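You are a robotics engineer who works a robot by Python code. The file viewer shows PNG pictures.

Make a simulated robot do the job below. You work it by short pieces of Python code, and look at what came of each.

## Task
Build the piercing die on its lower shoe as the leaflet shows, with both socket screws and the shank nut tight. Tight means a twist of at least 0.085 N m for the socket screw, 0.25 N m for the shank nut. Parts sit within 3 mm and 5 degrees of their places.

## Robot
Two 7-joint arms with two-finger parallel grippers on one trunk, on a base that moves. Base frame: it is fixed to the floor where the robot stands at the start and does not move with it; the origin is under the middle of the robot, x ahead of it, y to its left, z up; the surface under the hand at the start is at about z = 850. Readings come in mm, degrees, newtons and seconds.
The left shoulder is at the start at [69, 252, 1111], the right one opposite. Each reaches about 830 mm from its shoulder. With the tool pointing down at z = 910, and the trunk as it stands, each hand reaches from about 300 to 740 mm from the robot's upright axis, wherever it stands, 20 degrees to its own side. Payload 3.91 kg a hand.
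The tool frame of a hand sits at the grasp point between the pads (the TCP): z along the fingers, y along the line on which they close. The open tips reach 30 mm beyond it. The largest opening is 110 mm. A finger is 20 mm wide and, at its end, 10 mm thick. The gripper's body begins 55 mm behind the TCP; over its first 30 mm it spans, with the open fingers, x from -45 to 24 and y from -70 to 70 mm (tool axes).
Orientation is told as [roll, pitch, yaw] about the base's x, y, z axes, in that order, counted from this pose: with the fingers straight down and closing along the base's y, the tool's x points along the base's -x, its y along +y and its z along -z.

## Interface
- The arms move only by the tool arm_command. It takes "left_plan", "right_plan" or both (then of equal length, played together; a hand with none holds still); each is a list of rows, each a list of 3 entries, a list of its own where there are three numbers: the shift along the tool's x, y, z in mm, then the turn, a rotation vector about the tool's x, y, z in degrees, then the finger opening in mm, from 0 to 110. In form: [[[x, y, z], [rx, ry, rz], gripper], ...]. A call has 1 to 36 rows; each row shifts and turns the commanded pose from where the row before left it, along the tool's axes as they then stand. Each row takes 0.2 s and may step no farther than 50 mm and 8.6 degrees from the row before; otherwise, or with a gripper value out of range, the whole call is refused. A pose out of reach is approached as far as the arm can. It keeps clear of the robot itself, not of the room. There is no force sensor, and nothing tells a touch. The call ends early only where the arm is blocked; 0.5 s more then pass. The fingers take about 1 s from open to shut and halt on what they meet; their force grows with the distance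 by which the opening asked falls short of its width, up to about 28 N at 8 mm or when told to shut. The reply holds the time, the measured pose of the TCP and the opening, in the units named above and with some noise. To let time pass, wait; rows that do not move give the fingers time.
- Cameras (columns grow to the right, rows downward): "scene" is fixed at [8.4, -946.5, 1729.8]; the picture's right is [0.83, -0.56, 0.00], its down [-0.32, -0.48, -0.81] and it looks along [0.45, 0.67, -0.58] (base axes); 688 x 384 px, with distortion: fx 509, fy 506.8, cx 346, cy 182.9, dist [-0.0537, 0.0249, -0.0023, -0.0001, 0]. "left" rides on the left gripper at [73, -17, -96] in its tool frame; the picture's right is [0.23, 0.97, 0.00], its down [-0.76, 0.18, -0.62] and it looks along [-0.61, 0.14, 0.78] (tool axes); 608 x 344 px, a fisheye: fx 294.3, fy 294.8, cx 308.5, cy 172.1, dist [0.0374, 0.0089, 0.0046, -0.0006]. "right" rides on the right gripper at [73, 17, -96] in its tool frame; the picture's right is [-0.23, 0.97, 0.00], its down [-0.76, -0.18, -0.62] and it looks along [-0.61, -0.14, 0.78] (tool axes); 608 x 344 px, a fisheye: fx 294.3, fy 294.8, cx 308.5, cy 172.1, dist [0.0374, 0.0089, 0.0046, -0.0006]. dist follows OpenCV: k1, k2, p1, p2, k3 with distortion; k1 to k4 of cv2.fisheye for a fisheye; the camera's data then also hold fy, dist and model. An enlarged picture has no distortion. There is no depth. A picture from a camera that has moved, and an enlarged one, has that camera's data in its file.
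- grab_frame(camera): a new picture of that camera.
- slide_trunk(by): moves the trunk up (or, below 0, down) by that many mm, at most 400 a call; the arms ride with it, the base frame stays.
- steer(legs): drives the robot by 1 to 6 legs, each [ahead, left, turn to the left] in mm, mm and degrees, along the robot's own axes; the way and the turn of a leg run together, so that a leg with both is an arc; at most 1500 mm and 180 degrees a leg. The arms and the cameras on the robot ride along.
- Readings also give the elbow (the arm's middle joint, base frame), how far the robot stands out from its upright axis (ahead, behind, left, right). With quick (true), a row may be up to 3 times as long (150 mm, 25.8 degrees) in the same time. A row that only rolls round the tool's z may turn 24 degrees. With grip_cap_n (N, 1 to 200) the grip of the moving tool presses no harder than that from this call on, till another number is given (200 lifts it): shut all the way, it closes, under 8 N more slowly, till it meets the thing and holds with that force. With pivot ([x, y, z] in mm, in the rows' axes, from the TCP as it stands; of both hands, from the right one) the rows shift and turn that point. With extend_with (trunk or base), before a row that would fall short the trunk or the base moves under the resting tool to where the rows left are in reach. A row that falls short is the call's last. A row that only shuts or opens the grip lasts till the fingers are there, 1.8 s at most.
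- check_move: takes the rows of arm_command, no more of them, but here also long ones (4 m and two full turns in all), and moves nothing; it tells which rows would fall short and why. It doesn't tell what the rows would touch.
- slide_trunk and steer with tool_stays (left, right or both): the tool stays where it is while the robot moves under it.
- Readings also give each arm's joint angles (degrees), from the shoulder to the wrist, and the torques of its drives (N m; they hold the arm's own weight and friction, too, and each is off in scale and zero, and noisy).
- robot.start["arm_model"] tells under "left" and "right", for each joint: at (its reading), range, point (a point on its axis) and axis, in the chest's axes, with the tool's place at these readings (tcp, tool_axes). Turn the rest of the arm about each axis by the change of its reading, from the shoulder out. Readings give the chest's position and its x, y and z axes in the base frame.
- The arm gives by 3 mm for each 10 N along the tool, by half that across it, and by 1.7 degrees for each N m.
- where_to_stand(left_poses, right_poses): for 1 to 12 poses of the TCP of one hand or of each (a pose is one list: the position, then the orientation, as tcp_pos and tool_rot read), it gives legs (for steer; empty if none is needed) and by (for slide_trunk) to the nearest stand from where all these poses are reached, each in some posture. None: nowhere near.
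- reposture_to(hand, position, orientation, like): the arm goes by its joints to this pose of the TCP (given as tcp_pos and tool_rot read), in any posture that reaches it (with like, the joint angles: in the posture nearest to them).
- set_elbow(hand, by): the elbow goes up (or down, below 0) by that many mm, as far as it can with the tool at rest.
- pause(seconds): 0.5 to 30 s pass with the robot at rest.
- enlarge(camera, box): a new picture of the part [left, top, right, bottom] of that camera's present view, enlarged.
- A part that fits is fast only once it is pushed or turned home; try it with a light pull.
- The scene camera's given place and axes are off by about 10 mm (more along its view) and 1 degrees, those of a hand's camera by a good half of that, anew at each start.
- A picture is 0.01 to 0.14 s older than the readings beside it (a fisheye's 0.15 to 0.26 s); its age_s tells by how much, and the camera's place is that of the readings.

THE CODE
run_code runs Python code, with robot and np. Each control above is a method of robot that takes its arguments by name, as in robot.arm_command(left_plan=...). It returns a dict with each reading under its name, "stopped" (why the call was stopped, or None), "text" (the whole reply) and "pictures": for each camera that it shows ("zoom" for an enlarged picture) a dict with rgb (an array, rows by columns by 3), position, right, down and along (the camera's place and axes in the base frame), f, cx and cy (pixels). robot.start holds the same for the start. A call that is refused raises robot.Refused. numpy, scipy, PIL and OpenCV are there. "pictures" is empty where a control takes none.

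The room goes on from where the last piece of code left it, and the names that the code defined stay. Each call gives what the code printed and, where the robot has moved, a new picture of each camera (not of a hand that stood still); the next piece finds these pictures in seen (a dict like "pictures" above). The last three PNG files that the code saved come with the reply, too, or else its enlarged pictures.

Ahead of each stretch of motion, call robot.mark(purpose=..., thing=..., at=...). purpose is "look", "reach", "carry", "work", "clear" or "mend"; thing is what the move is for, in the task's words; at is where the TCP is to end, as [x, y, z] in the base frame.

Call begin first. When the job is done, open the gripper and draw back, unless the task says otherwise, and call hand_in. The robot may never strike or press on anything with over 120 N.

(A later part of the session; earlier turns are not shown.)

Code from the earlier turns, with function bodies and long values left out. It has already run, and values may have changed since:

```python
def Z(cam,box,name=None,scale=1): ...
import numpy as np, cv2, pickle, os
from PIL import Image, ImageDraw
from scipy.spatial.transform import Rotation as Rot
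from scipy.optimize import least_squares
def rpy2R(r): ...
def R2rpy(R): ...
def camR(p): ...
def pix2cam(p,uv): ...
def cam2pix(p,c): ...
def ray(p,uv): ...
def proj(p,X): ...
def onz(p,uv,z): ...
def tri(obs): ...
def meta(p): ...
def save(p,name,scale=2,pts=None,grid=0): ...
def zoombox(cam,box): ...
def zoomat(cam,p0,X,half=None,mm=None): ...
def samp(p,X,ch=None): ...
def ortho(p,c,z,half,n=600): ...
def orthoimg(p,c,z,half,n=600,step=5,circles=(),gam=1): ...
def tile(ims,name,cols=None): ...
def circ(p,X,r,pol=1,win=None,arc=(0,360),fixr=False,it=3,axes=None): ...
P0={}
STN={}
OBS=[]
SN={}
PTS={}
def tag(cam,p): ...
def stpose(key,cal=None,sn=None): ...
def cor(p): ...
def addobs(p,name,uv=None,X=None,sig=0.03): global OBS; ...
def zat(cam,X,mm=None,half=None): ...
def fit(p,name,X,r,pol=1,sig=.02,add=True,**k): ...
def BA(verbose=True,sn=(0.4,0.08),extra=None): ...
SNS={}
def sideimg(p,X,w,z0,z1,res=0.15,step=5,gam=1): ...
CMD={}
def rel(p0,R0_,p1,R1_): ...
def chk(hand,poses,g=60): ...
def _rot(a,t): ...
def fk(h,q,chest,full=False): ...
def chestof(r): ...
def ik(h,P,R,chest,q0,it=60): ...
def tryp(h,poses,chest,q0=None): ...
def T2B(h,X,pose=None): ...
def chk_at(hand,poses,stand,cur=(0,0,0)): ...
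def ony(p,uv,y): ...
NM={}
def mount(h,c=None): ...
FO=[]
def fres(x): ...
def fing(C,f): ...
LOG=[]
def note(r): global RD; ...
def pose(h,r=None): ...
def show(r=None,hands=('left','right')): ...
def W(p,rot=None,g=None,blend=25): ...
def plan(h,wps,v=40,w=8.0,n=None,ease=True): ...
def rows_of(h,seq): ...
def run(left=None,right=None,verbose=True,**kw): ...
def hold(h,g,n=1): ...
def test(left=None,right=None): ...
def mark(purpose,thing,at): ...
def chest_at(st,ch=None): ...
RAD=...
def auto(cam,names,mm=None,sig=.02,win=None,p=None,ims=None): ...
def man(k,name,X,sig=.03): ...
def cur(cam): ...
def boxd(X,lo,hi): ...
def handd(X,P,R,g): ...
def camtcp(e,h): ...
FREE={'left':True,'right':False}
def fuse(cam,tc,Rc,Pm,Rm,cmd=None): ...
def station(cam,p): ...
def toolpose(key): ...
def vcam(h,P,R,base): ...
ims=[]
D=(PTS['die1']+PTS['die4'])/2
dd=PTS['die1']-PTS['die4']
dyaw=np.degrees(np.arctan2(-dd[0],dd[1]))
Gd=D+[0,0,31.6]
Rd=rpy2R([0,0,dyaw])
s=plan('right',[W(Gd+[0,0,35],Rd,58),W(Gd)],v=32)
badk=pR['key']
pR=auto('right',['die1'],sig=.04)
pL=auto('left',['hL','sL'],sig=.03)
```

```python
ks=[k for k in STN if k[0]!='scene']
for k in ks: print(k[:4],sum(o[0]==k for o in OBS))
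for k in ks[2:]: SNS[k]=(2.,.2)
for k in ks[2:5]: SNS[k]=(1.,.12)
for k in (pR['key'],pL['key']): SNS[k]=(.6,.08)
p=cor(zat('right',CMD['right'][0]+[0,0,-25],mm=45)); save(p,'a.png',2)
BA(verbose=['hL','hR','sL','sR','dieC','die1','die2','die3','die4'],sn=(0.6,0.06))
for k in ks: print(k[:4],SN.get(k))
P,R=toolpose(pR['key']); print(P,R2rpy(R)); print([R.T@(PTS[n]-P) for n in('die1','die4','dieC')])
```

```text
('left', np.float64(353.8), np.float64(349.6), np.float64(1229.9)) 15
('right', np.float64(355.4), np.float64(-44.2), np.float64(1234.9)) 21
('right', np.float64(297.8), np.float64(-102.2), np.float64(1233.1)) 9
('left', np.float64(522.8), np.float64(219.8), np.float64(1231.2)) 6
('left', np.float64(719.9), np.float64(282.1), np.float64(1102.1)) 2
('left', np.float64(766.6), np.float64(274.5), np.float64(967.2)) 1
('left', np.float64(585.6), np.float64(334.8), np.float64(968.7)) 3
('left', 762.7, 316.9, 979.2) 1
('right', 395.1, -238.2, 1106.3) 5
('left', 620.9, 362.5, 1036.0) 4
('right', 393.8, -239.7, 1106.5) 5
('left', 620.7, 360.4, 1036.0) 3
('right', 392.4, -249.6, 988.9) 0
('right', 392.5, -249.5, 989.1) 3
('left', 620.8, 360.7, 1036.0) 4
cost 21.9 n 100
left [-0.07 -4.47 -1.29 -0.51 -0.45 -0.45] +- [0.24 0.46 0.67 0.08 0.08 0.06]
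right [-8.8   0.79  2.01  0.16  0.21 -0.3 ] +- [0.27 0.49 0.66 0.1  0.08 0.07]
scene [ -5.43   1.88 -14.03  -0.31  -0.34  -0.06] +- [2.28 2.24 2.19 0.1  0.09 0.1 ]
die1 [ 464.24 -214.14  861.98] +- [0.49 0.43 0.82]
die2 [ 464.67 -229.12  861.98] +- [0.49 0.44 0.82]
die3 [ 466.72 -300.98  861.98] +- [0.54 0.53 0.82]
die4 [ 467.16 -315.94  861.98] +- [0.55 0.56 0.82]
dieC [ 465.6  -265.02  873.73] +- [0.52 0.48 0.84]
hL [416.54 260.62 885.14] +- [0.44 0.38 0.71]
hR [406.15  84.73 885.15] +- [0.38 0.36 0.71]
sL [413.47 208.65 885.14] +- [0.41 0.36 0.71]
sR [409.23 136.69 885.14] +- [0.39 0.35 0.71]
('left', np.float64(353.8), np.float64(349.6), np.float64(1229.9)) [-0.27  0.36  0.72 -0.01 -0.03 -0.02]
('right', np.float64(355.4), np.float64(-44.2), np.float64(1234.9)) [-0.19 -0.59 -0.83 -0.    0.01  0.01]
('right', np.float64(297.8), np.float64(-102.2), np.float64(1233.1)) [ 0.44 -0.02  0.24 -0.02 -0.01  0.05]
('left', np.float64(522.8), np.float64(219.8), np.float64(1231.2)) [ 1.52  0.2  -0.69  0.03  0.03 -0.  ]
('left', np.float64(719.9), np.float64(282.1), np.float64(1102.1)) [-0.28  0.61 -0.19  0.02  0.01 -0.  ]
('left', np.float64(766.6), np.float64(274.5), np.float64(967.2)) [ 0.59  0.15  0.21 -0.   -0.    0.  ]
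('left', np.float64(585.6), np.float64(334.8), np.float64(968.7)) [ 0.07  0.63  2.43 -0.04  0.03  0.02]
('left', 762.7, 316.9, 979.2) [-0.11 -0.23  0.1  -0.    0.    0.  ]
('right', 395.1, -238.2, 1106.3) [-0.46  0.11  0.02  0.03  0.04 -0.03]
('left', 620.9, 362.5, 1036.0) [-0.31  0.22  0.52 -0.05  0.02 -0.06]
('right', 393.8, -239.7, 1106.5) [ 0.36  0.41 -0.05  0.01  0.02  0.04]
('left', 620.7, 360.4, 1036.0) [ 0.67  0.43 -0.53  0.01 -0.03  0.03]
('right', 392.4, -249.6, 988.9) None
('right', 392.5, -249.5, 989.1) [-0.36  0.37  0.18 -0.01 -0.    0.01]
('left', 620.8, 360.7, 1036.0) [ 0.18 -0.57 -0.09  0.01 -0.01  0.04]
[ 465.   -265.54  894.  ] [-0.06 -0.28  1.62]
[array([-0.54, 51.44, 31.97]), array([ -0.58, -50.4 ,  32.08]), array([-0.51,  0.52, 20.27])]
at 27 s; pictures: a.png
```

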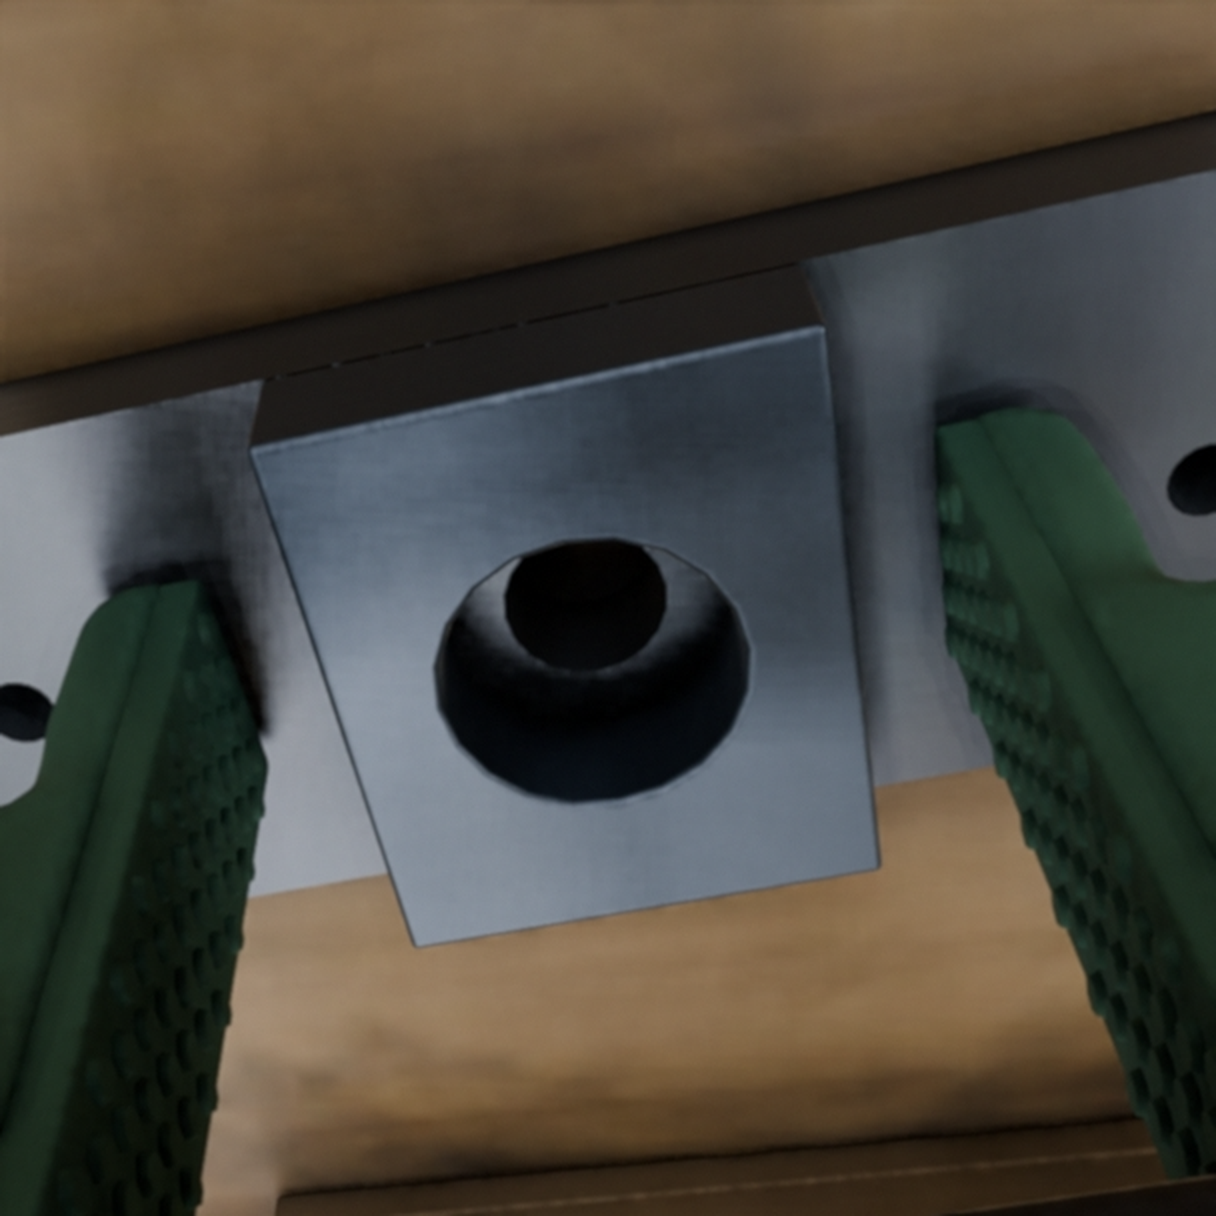

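```python
for sx,sy,uv in [(1,-1,(197,580)),(-1,-1,(267,765)),(1,1,(937,428))]: FO.append(('right',sx,sy,58.,pix2cam(p,(np.array(uv)+.5)/2-.5)[0]))
def fuse(cam,tc,Rc,Pm,Rm,cmd=None):
    Rt=Rc@NM[cam][1].T; Pc=tc-Rt@NM[cam][0]
    if cmd is None: P=.5*Pc+.5*Pm; R=Rot.from_matrix([Rt,Rm]).mean().as_matrix()
    else: P=.2*Pc+.2*Pm+.6*cmd[0]; R=Rot.from_matrix([Rt,Rm,cmd[1]]).mean().as_matrix()
    return P+R@NM[cam][0],R@NM[cam][1]
def station(cam,p):
    key=(cam,)+tuple(float(x) for x in np.round(p['position'],1))+tuple(float(x) for x in np.round(p['along'],4)) if cam!='scene' else ('scene',)
    if key not in STN:
        Pm,Rm=pose(cam); ok=FREE[cam] and np.linalg.norm(Pm-CMD[cam][0])<3
        STN[key]=(cam,)+fuse(cam,np.array(p['position'],float),camR(p),Pm,Rm,CMD[cam] if ok else None)
    return key
BA(verbose=False,sn=(0.6,0.06))
def shoe():
    C=(PTS['hL']+PTS['hR'])/2; u=PTS['hL']-PTS['hR']; u[2]=0; u/=np.linalg.norm(u); return C,u,np.degrees(np.arctan2(-u[0],u[1]))
C,U,syaw=shoe(); print(C,syaw,[(PTS[n]-C)@U for n in('hL','sL','sR','hR')])
ims=[]
for s_ in(1,-1):
    X=C+s_*50.9*U; q=cor(zat('left',X+[0,0,5],mm=14)); ims.append(sideimg(q,X,8,880,902,res=.04,step=2))
q=cor(P0['S_die']); X=(PTS['die1']+PTS['die4'])/2; Rq=Rot.from_euler('z',dyaw,degrees=True).as_matrix(); ims.append(sideimg(q,X+Rq@[-25,-60,0],10,840,868,res=.05,step=2))
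tile(ims,'a.png')
r=run(right=hold('right',0))
```

```text
cost 23.1 n 100
left [-0.09 -4.47 -1.47 -0.5  -0.44 -0.45] +- [0.24 0.46 0.64 0.08 0.08 0.06]
right [-8.79  0.76  1.94  0.15  0.22 -0.31] +- [0.24 0.48 0.66 0.1  0.08 0.06]
scene [ -5.37   1.9  -14.12  -0.31  -0.34  -0.07] +- [2.27 2.24 2.18 0.1  0.09 0.1 ]
[411.28 172.72 885.18] -3.370945921263334 [np.float64(88.11376107564348), np.float64(36.036283414265434), np.float64(-36.05402732219088), np.float64(-88.1137610756435)]
t 28.2 stopped None base [1.2, 141.2, -0.6] chest [53.8, 142.6, 1120.9]
  right [ 464.5 -266.9  894.2] [0.1, -0.3, 1.6] w 41.9 | meas-cmd [-0.77 -1.72  0.02] [ 0.11 -0.3  -0.06] 
     q [117.7, 72.5, -93.1, 108.1, -91.9, 85.8, -146.2] tau [11.81, -2.01, 8.85, -0.21, 0.15, 0.05, 0.02]
at 28 s; pictures: scene, right, a.png
```

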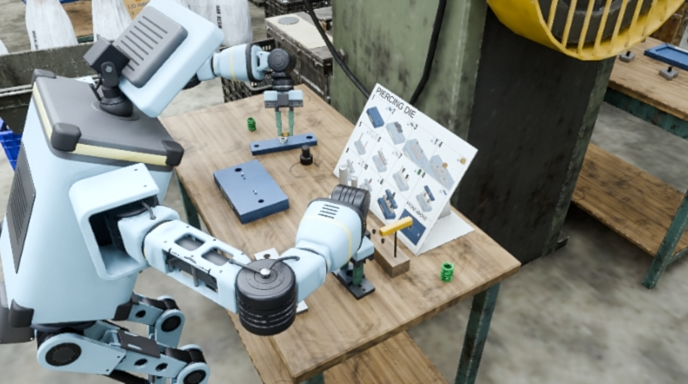

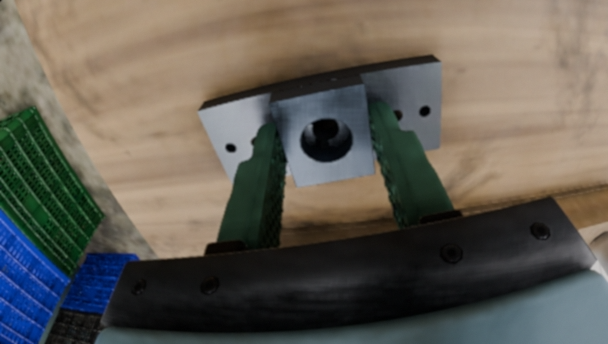

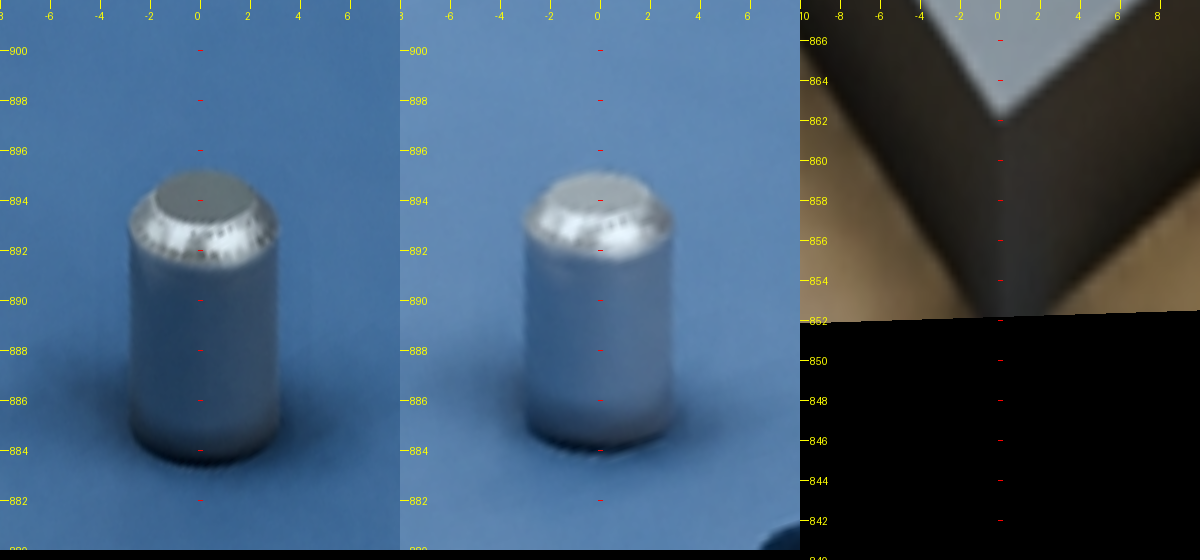

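```python
Rs_=rpy2R([0,0,syaw]); Hd=C+[-.5,0,61]
mark('carry','die block',C+[0,0,47])
s=plan('right',[W(Gd+[0,0,75],blend=45),W(Hd+[0,0,25],Rs_,blend=45),W(Hd)],v=42)
s+=[s[-1]]
print(len(s),test(right=s)); r=run(right=s)
pR=auto('right',['hL'],sig=.03);auto('right',['hR'],sig=.03)
Image.new('RGB',(8,8)).save('a.png')
```

```text
15 every row is in reach
t 31.5 stopped None base [1.2, 141.2, -0.6] chest [54.0, 142.6, 1121.3]
  right [410.2 172.1 945.7] [-0.1, -0.1, -3.4] w 41.9 | meas-cmd [-0.58 -0.62 -0.48] [-0.11 -0.09 -0.03] 
     q [124.8, 9.4, -91.5, 103.7, -84.7, 88.1, -82.7] tau [18.49, -1.58, 10.59, -1.61, 0.21, 0.01, -0.02]
  right hL off [ 0.27 -0.65  0.  ] d=22.00 e=0.03 
  right hR off [0.59 0.05 0.  ] d=17.05 e=0.03
at 32 s; pictures: scene, right, a.png
```

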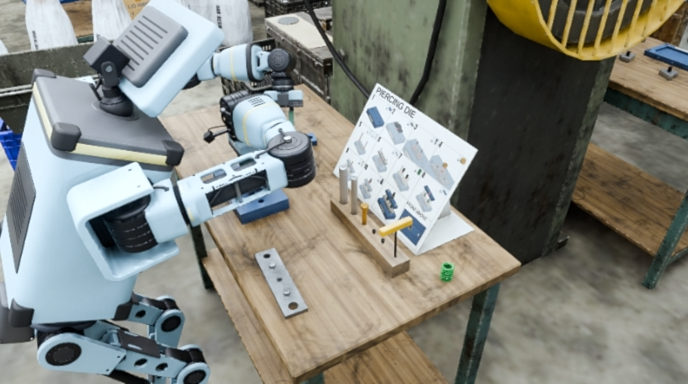

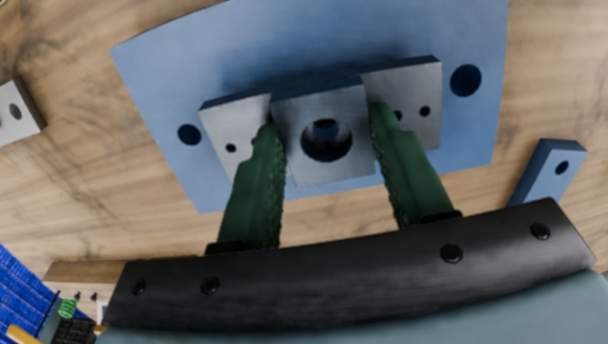

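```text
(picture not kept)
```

```python
import glob
def quiet():
    Image.new('RGB',(4,4)).save('none.png')
P,R=toolpose(pR['key'])
for n,t,r_ in [('b1',[-.55,50.9,32],3.1),('b4',[-.55,-50.9,32],3.1),('bC',[-.5,0,20.27],12.3)]: PTS[n]=P+R@t; RAD[n]=r_
ims=[]
for n in('b1','b4','bC'): auto('right',[n],sig=.03,ims=ims)
pL=auto('left',['hL'],sig=.02,ims=ims);auto('left',['hR'],sig=.02,ims=ims);auto('left',['b1'],sig=.02,ims=ims);auto('left',['bC'],sig=.03,ims=ims)
tile(ims,'a.png',4)
q=cor(zat('left',C+[0,0,20],mm=75)); P0['L_hover']=q; Image.fromarray(q['rgb'][::-1,::-1]).resize((1216,1216),Image.LANCZOS).save('b.png')
```

```text
right b1 off [-0.17 -0.03  0.  ] d=6.38 e=0.01 
  right b4 off [-0.12  0.17  0.  ] d=6.35 e=0.01 
  right bC off [-0.03  0.02  0.  ] d=24.77 e=0.11 
  left hL off [-0.57  0.86  0.  ] d=22.21 e=0.03 
  left hR off [-0.57  0.33  0.  ] d=16.71 e=0.20 
  left b1 off [-1.31  1.33  0.  ] d=6.48 e=0.04 
  left bC off [-1.53  0.74  0.  ] d=24.39 e=0.13
at 32 s; pictures: a.png, b.png
```

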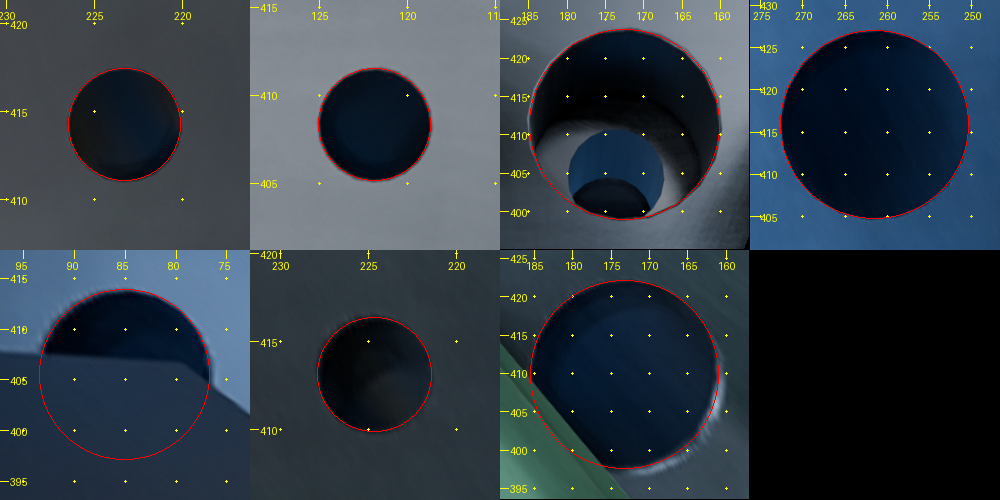

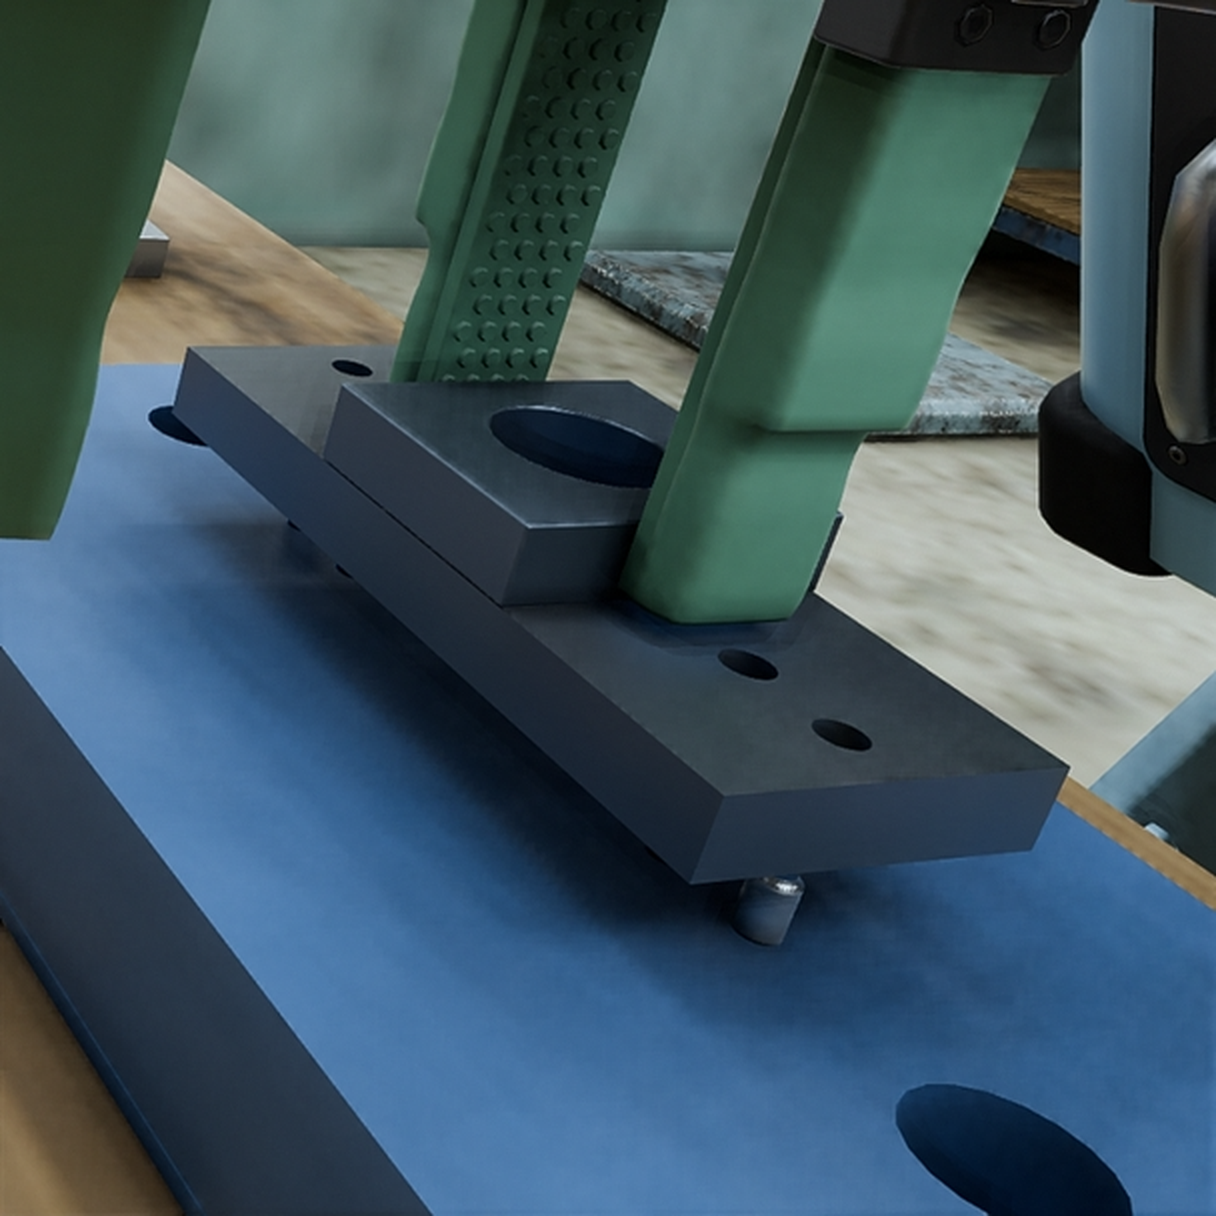

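```python
auto('left',['b4'],sig=.02)
OBS[:]=[o for o in OBS if not(o[0]==pL['key'] and o[1]=='hR')]
q=P0['L_hover']; fl=lambda u,v:(607-(u+.5)/2+.5,607-(v+.5)/2+.5)
addobs(q,'cFL',uv=None,X=PTS['cFL']) if False else None
p=cor(zat('left',PTS['cFL'],mm=15)); p2=cor(zat('right',PTS['cFL'],mm=15)); p3=cor(zat('right',PTS['cNR'],mm=15)); p4=cor(zat('right',PTS['cFR'],mm=15))
tile([orthoimg(a,PTS[n],PTS[n][2],6,n=300,step=2,circles=[(*PTS[n][:2],.3)]) for a,n in[(p,'cFL'),(p2,'cFL'),(p3,'cNR'),(p4,'cFR')]],'a.png')
BA(verbose=['hL','hR','b1','b4','bC'],sn=(0.6,0.06)); C,U,syaw=shoe(); V=np.array([U[1],-U[0],0])
def sf(X): d=np.array(X)-C; return np.array([d@V,d@U,d[2]])
for n in('b1','b4','bC'): print(n,sf(PTS[n]))
q=cor(q)
for uv in[(723,795),(1069,768),(189,347)]: print('top corner',sf(onz(q,fl(*uv),PTS['b1'][2])))
X=onz(q,fl(723,795),PTS['b1'][2]); o,d=ray(q,fl(692,883)); t=np.linalg.norm((X-o)[:2])/np.linalg.norm(d[0][:2]); print('thick',X[2]-(o+d[0]*t)[2])
print(toolpose(pR['key'])[0]-CMD['right'][0])
```

```text
left b4 off [-1.57  0.73  0.  ] d=6.47 e=0.05 
cost 26.1 n 109
left [-0.14 -4.55 -1.32 -0.5  -0.42 -0.45] +- [0.24 0.45 0.6  0.07 0.07 0.06]
right [-8.74  0.66  1.88  0.14  0.19 -0.3 ] +- [0.23 0.47 0.61 0.1  0.08 0.06]
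scene [ -5.47   1.86 -14.33  -0.31  -0.34  -0.08] +- [2.23 2.22 2.14 0.09 0.09 0.1 ]
b1 [413.92 223.89 913.89] +- [0.36 0.32 0.65]
b4 [407.89 122.04 914.04] +- [0.34 0.34 0.67]
bC [410.95 172.9  925.78] +- [0.35 0.32 0.67]
hL [416.46 260.7  884.99] +- [0.36 0.32 0.64]
hR [406.18  84.84 885.  ] +- [0.33 0.31 0.64]
b1 [-0.39 51.18 28.9 ]
b4 [ -0.46 -50.84  29.04]
bC [-0.38  0.11 40.78]
top corner [24.95 60.35 28.9 ]
top corner [-25.02  60.57  28.9 ]
top corner [ 24.51 -59.17  28.9 ]
thick 11.75456598413416
[-0.51  0.23  0.27]
at 32 s; pictures: a.png
```

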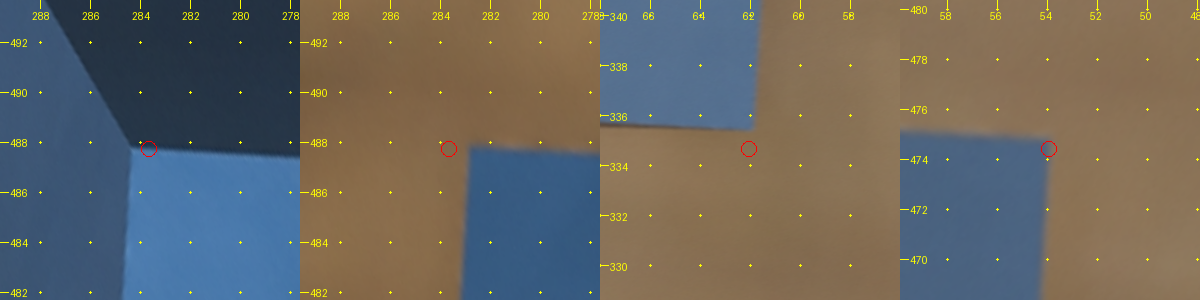

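```python
addobs(p,'cFL',X=[487.8,284.3,PTS['cFL'][2]+0*1],sig=.03) if False else None
def go(h,pts,g=None,R=None,still=1,**kw):
    s=[(np.array(x,float),CMD[h][1].copy() if R is None else R,CMD[h][2] if g is None else g) for x in pts]
    return run(**{h:s+[s[-1]]*still},**kw)
def look(cam,X,mm,name='a.png',scale=1.5,pts=None,gam=1):
    q=cor(zat(cam,X,mm=mm)); im=(255*(q['rgb']/255.)**gam).astype(np.uint8); qq=dict(q); qq['rgb']=im
    save(qq,name,scale,None if pts is None else proj(q,pts))
    if cam!='scene': Image.open(name).rotate(180).save(name)
    return q
H=CMD['right'][0]+0.42*V-0.15*U
go('right',[H+[0,0,-3],H+[0,0,-7],H+[0,0,-10],H+[0,0,-12.5]])
q=look('left',C+[0,0,12],70)
```

```text
t 32.6 stopped None base [1.2, 141.2, -0.6] chest [54.2, 141.3, 1119.5]
  right [412.3 172.2 933.3] [-0.1, 0.0, -3.4] w 41.9 | meas-cmd [ 1.11 -0.34 -0.38] [-0.1   0.01 -0.03] 
     q [124.2, 9.3, -93.1, 103.8, -85.6, 86.6, -82.6] tau [19.43, -2.54, 11.23, -1.66, 0.21, 0.16, 0.03]
at 33 s; pictures: scene, right, a.png
```

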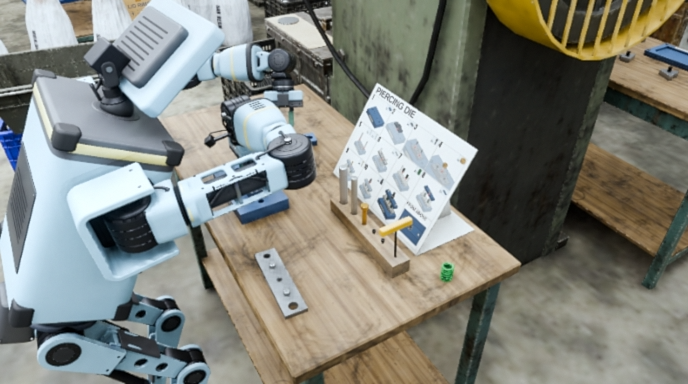

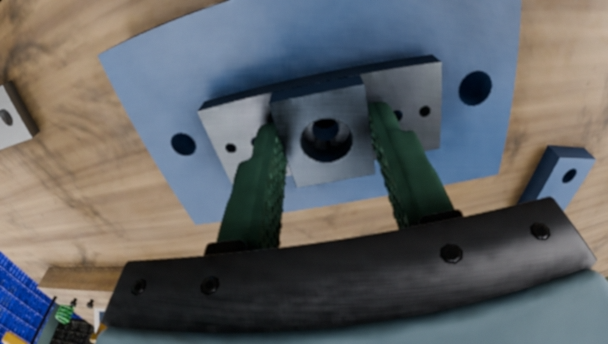

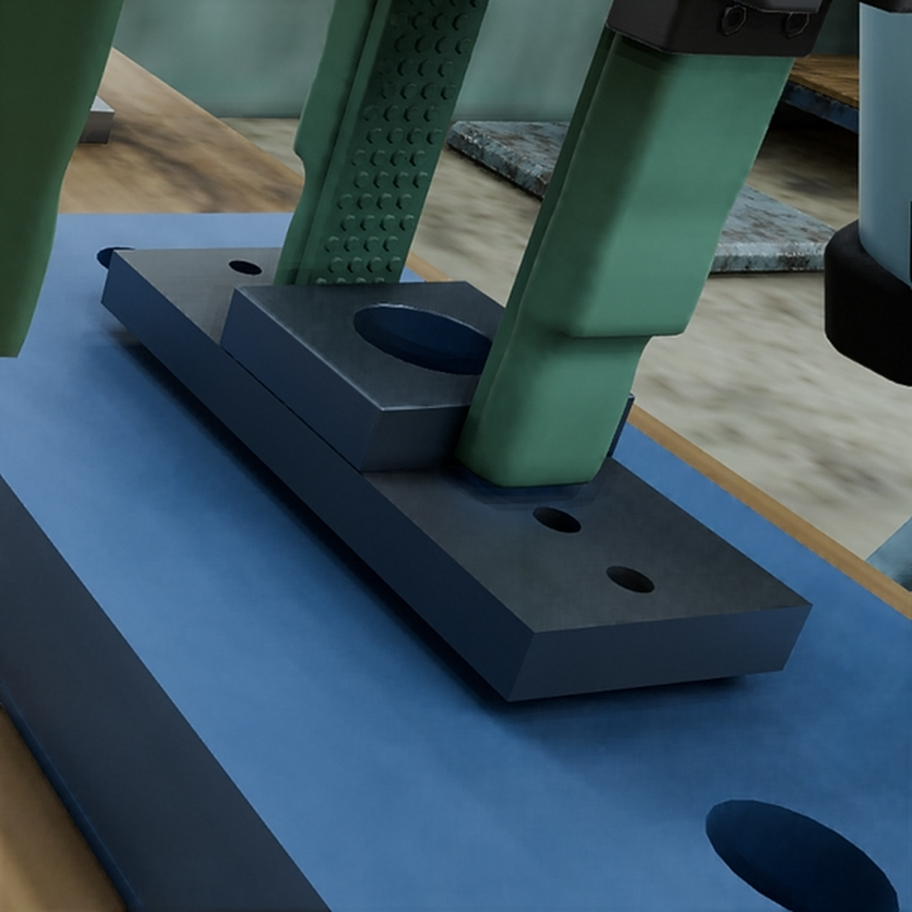

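```python
mark('work','die block',H+[0,0,-17])
FREE['right']=False
go('right',[H+[0,0,-15.5],H+[0,0,-18],H+[0,0,-20],H+[0,0,-22]])
def reg(cam='left',names=('hL',),sig=.02):
    """register the present view of a hand camera on fixed holes"""
    for n in names: p=auto(cam,[n],sig=sig)
    k=p['key']; ob=[o for o in OBS if o[0]==k and o[1] in PTS]
    def f(n):
        t,R=stpose(k,None,n); r=[]
        for o in ob: v=(PTS[o[1]]-t)@R; r+=list(np.degrees(v/np.linalg.norm(v)-o[2])/o[3])
        return np.r_[r,n/np.repeat((.6,.06),3)]
    SN[k]=least_squares(f,np.zeros(6)).x; print('  reg',cam,SN[k]); return k
def height(cam,X,r,pol=1,win=None,ims=None,**kw):
    """a circle on the upright line through X: its height, and its sideways miss"""
    q=cor(zat(cam,X,mm=r+8)); Y,rr,e=circ(q,X,r,pol,win=win or min(.7*r,3),**kw)
    if ims is not None: ims.append(orthoimg(q,Y,Y[2],r+4,n=300,circles=[(Y[0],Y[1],rr)]))
    o=q['position']; d=Y-o; t=((X-o)[:2]@d[:2])/(d[:2]@d[:2]); Z=o+d*t
    return Z[2],Z[:2]-X[:2],2*rr*t,e
reg('left'); 
for s_ in(1,-1): print(height('left',C+s_*51*U+[0,0,12],3.15))
q=look('left',C+[0,0,12],70)
```

```text
t 33.7 stopped None base [1.2, 141.2, -0.6] chest [53.5, 141.3, 1120.5]
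  right [410.9 173.8 929.9] [-0.1, -0.4, -3.4] w 41.9 | meas-cmd [-0.29  1.26  5.72] [-0.12 -0.39 -0.03] 
     q [123.9, 9.2, -93.4, 103.7, -86.2, 86.4, -82.6] tau [14.13, -1.89, 6.25, -1.51, 0.03, -0.22, 0.0]
  left hL off [0.8  0.23 0.  ] d=22.12 e=0.04 
  reg left [-0.25  0.03  0.33  0.    0.01 -0.  ]
(np.float64(897.0259728469679), array([ 0.16, -0.24]), np.float64(6.460292613173724), np.float64(0.041641266488970485))
(np.float64(897.1289032983659), array([ 0.33, -0.29]), np.float64(6.43472911269686), np.float64(0.052608125108111414))
at 34 s; pictures: scene, a.png
```

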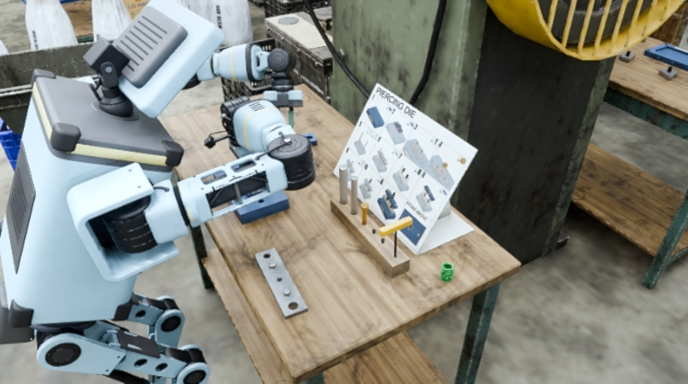

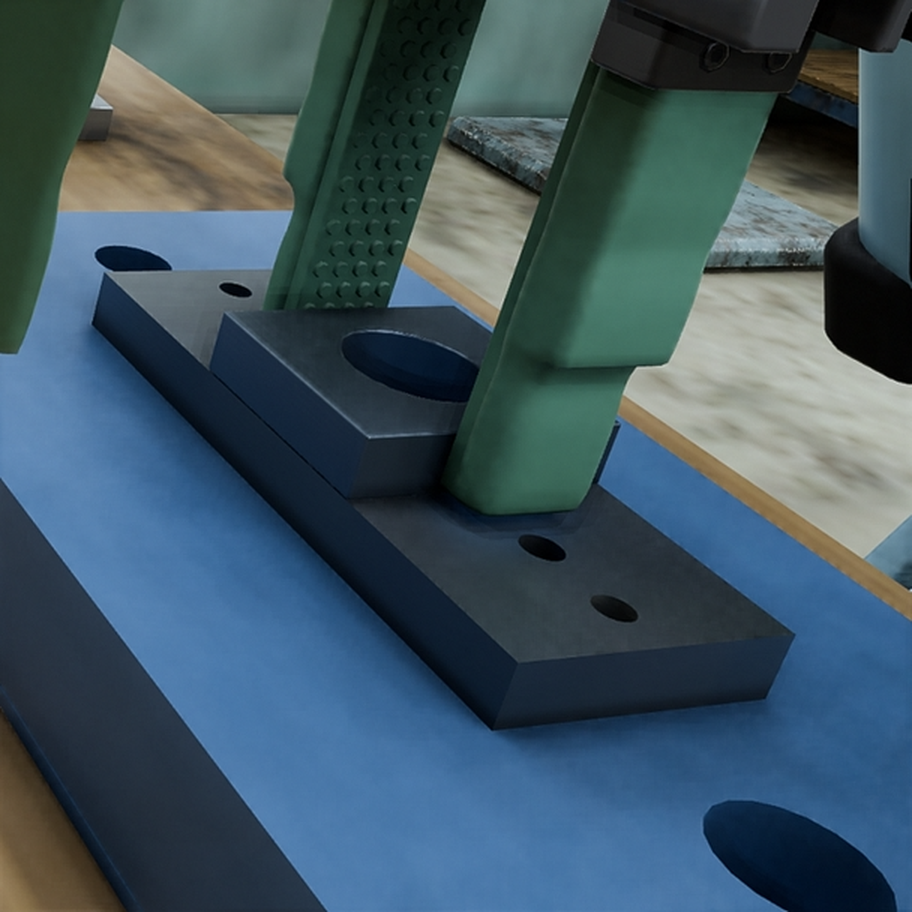

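```python
for n in('scr1','scr2','pB','pS','rkNL'): print(n,PTS[n])
P0['S_key2']=zat('scene',[572,-290,975],mm=50); P0['S_punch']=zat('scene',[581,-151,930],mm=45)
q=cor(P0['S_key2']); save(q,'a.png',2)
tile([orthoimg(cor(P0[k]),[581,-151],952,20,n=400) for k in ['S_punch','R_rack','L1_posts']],'b.png')
tile([orthoimg(cor(P0[k]),[572,-290],992,60,n=600,step=10) for k in ['S_key2','R1_key']],'c.png')
```

```text
scr1 [ 579.42 -197.64  901.82]
scr2 [ 577.05 -237.57  901.82]
pB [ 588.12  -48.12 1005.97]
pS [ 584.9  -102.86 1005.87]
rkNL [565.64 -16.57 888.77]
at 34 s; pictures: a.png, b.png, c.png
```

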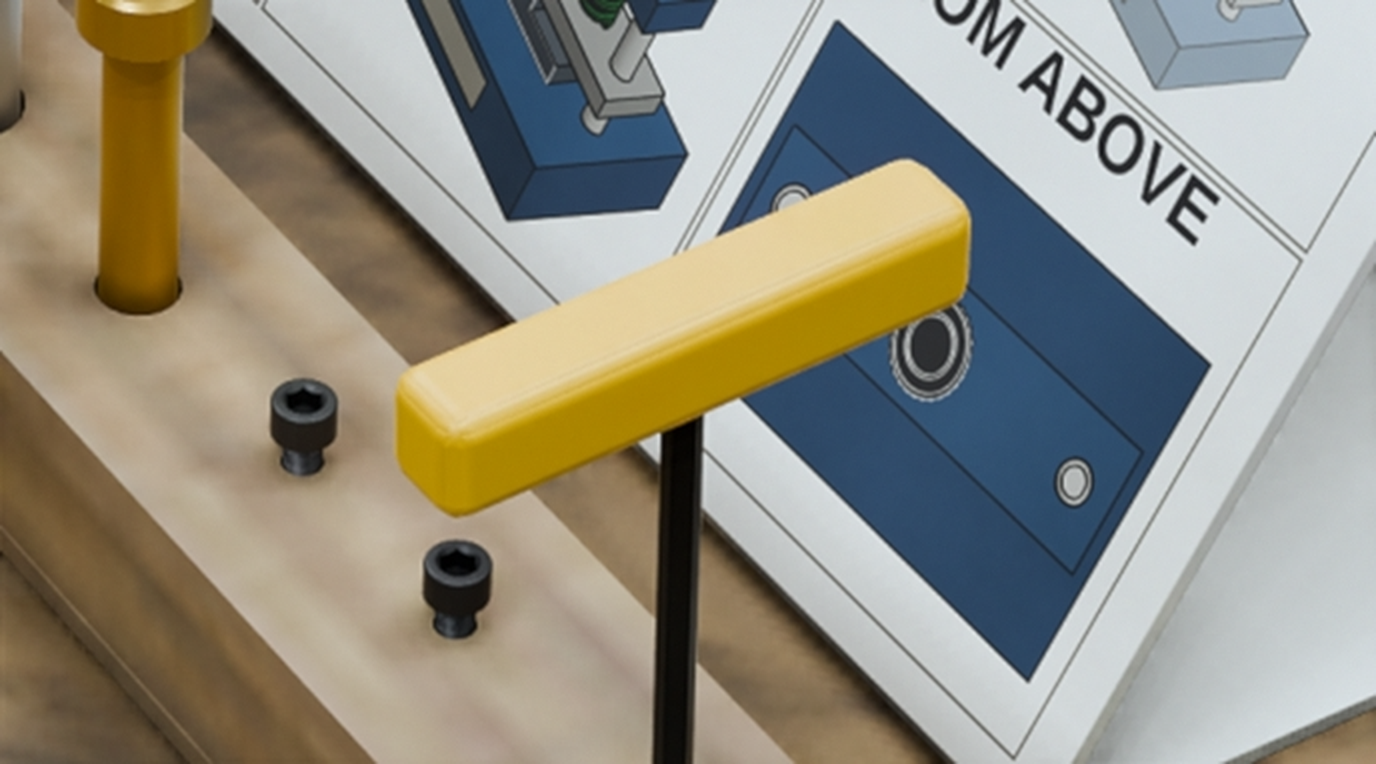

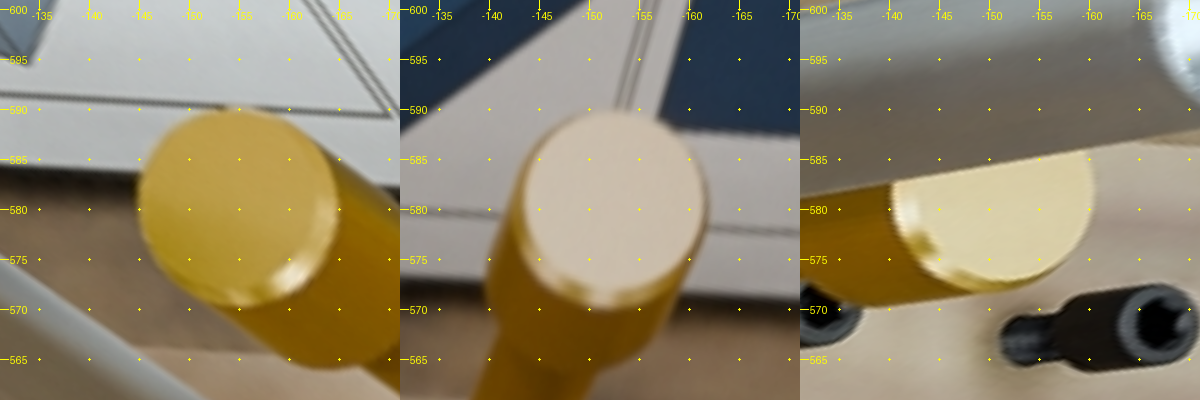

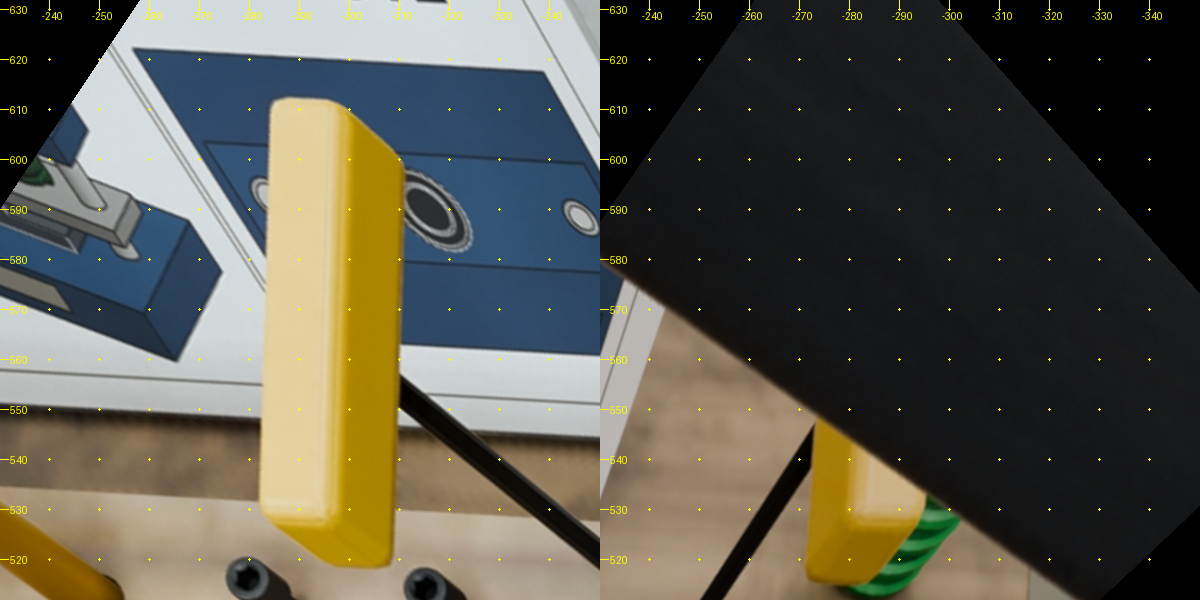

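```python
man('S_punch','punch',[581.2,-154.1,952],.02); man('R_rack','punch',[581,-152.5,952]); PTS['punch']=np.array([581.5,-152.6,951])
Pr,Rr_=pose('right'); ql=cur('left')
print(proj(ql,T2B('right',[[-45,0,-65],[0,0,-55]],(Pr,Rr_))))
print([ (k, v['cmd']['right'][0]) for k,v in enumerate(LOG)][-3:])
# the scene picture of the left hand, taken side-on earlier, gives the same body
p=zat('scene',CMD['left'][0]-60*CMD['left'][1][:,2],mm=90)
pts=[[x,y,z] for x in (-45,) for y in(-20,20) for z in (-65,-100)]+[[x,y,z] for x in (-23,23) for y in(-70,70) for z in (-55,)]
save(p,'a.png',2,proj(cor(p),T2B('left',pts,CMD['left'][:2])))
```

```text
[[200.42 230.81]
 [165.22 215.31]]
[(13, array([410.78, 172.72, 946.18])), (14, array([411.19, 172.54, 933.68])), (15, array([411.19, 172.54, 924.18]))]
at 34 s; pictures: a.png
```

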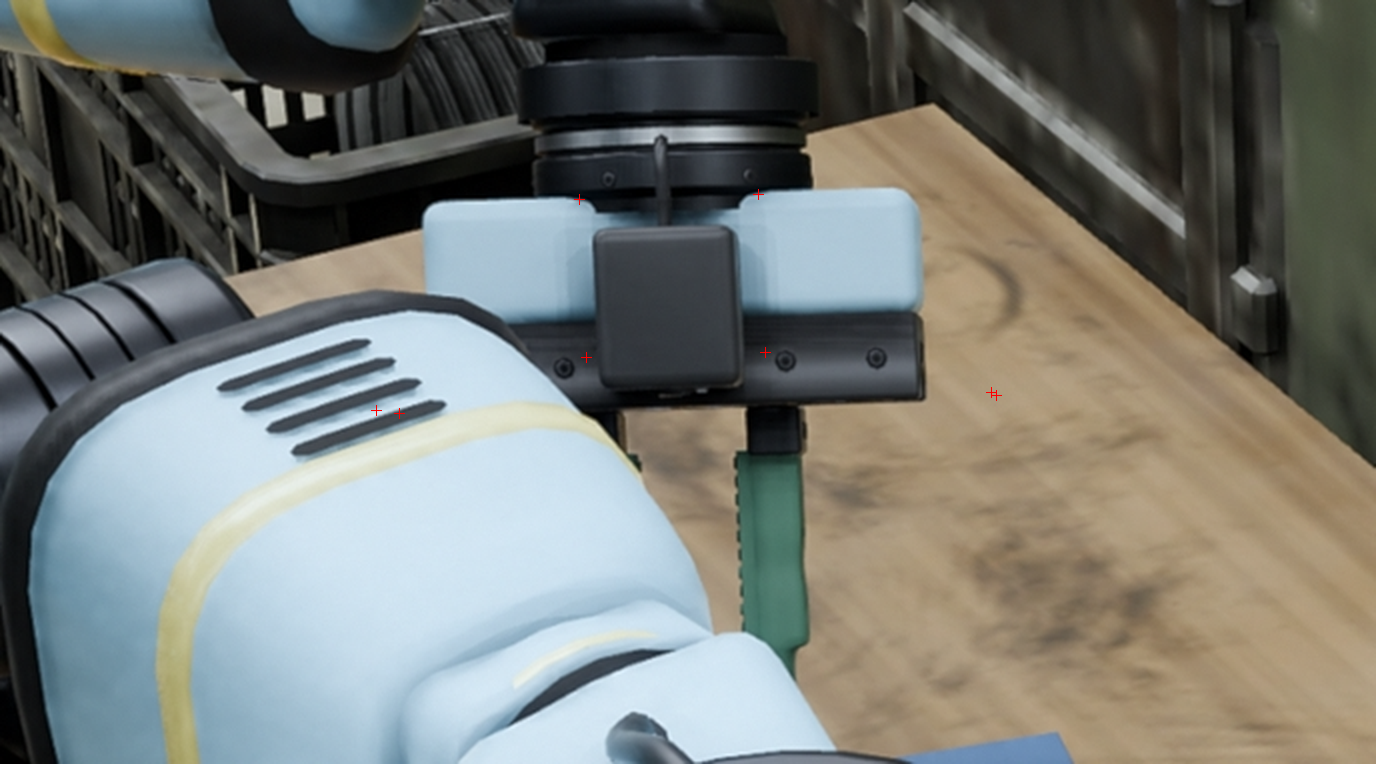

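```python
def cylp(c,r,z0,z1,n=12):
    a=np.linspace(0,2*np.pi,n,endpoint=False); zs=np.linspace(z0,z1,max(2,int((z1-z0)/6)+1))
    return np.array([[c[0]+r*np.cos(t),c[1]+r*np.sin(t),z] for t in a for z in zs]+[[c[0],c[1],z1]])
def boxp(c,yaw,lx,ly,z0,z1):
    Rz=Rot.from_euler('z',yaw,degrees=True).as_matrix()[:2,:2]
    g=np.array([[x,y] for x in np.linspace(-lx/2,lx/2,int(lx/5)+2) for y in np.linspace(-ly/2,ly/2,int(ly/5)+2)])@Rz.T+np.array(c[:2])
    return np.r_[np.c_[g,np.full(len(g),z1)],np.c_[g,np.full(len(g),z0)]]
ENV={'pB':cylp(PTS['pB'],10.6,889,1006),'pS':cylp(PTS['pS'],8.1,889,1006),'punch':np.r_[cylp(PTS['punch'],6,889,942),cylp(PTS['punch'],10,942,952)],
 'key':np.r_[boxp([569,-290],-1.5,87,16,975,992),cylp([573,-291],3,889,975)],'nut':np.r_[cylp([634,227],20,850,873),cylp([634,227],12.5,873,906)],
 'leaf':np.array([np.array([668,131,850])+t*np.array([154,-9,259])+s*np.array([-24.5,-412,0]) for t in np.linspace(0,1,40) for s in np.linspace(0,1,50)]),
 'sprR':cylp([656,-383],14,850,892),'sprL':cylp([582,517],14,850,892),'upper':np.r_[boxp([616,353],-16.5,212,52,850,869),cylp([616,353],13,869,883)],
 'strip':np.r_[boxp([323,-180],-7.5,52,214,850,862),cylp([329.5,-131],8,862,876),cylp([316.5,-229],8,862,876)],'rack':boxp([582,-168],-3.4,50,300,850,889),
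 'shoe':boxp(C,syaw,140,230,850,885),'block':np.r_[boxp(C,syaw,50,120,885,897),boxp(C,syaw,50,42,897,909)],
 'scr1':cylp(PTS['scr1'],4.7,889,902),'scr2':cylp(PTS['scr2'],4.7,889,902)}
def hboxes(h,g):
    s=1 if h=='right' else -1; B=[]
    for k in(1,-1):
        for (y0,y1,z0,z1,xw) in[(g/2,g/2+10.5,10,30,10),(g/2,g/2+15,-45,10,10.5),(g/2,g/2+16,-56,-45,13)]:
            B.append(([-xw,min(k*y0,k*y1),z0],[xw,max(k*y0,k*y1),z1]))
    cy=mount(h)[0][1]
    return B+[([-23.5,-57,-100],[23.5,57,-55]),([-45,-17,-95],[0,17,-56]),([-36,-36,-160],[36,36,-95]),([66,min(cy,s*17)-16,-130],[102,max(cy,s*17)+18,-93]),([20,-20,-130],[70,20,-105]),([-60,-60,-230],[60,60,-152])]
def clear(h,seq,skip=(),sub=3,extra=None):
    out={}; prev=CMD[h]
    for q in seq:
        rv=Rot.from_matrix(prev[1].T@q[1]).as_rotvec()
        for f in np.linspace(0,1,sub+1)[1:]:
            P=prev[0]+(q[0]-prev[0])*f; R=prev[1]@Rot.from_rotvec(rv*f).as_matrix(); B=hboxes(h,max(prev[2]+(q[2]-prev[2])*f,0))+(extra or [])
            for n,X in ENV.items():
                if n in skip: continue
                T=(X-P)@R
                if np.linalg.norm(T-[0,0,-80],axis=1).min()>220: continue
                d=min(boxd(T,*b) for b in B); out[n]=min(out.get(n,999),d)
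        prev=q
    return {k:round(float(v),1) for k,v in sorted(out.items(),key=lambda a:a[1]) if v<40}
Rq=rpy2R([0,0,syaw-90]); S1=PTS['scr1']
mark('clear','die block',H+[0,0,30])
go('right',[H+[0,0,-16.5]],still=0,verbose=False); run(right=hold('right',54),verbose=False)
FREE['right']=True
mark('reach','socket screw',S1+[0,0,25])
s=plan('right',[W(H+[0,0,40],blend=30),W([480,-130,1020],[0,0,-75],26,blend=60),W(S1+[0,0,110],Rq,22,blend=30),W(S1+[0,0,55])],v=44); s+=[s[-1]]
print(len(s),clear('right',s),test(right=s))
```

```text
17 {'block': 5.8, 'shoe': 21.0, 'scr1': 25.6, 'punch': 26.3, 'scr2': 36.9, 'rack': 37.8} every row is in reach
at 35 s; pictures: scene, right
```

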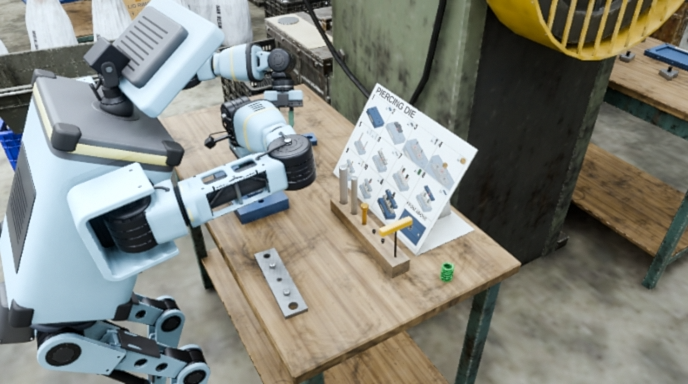

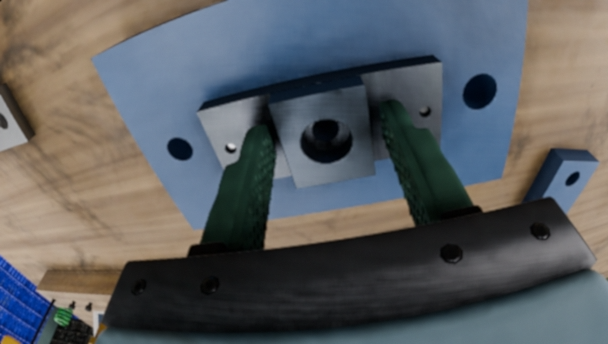

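```python
r=run(right=s)
q=cor(zat('right',S1+[0,-15,0],mm=32)); P0['R_s1']=q
tile([orthoimg(q,S1,S1[2],9,n=500,step=2),orthoimg(q,PTS['scr2'],S1[2],9,n=500,step=2)],'a.png')
for n in('scr1','scr2'): print(circ(q,PTS[n],4.5,0,win=1.2))
```

```text
t 38.5 stopped None base [1.2, 141.2, -0.6] chest [53.8, 141.0, 1120.9]
  right [ 578.9 -198.3  956.6] [0.2, 0.1, -93.5] w 21.5 | meas-cmd [-0.52 -0.66 -0.22] [ 0.09 -0.21 -0.15] 
     q [126.3, 49.3, -95.4, 83.4, -85.3, 90.8, -52.7] tau [17.33, -4.31, 8.76, -1.7, 0.19, 0.06, 0.06]
(array([ 580.42, -197.75,  901.82]), np.float64(4.76083522448015), np.float64(0.0343496309315281))
(array([ 578.09, -237.71,  901.82]), np.float64(4.71201157454658), np.float64(0.056881763325308476))
at 39 s; pictures: scene, right, a.png
```

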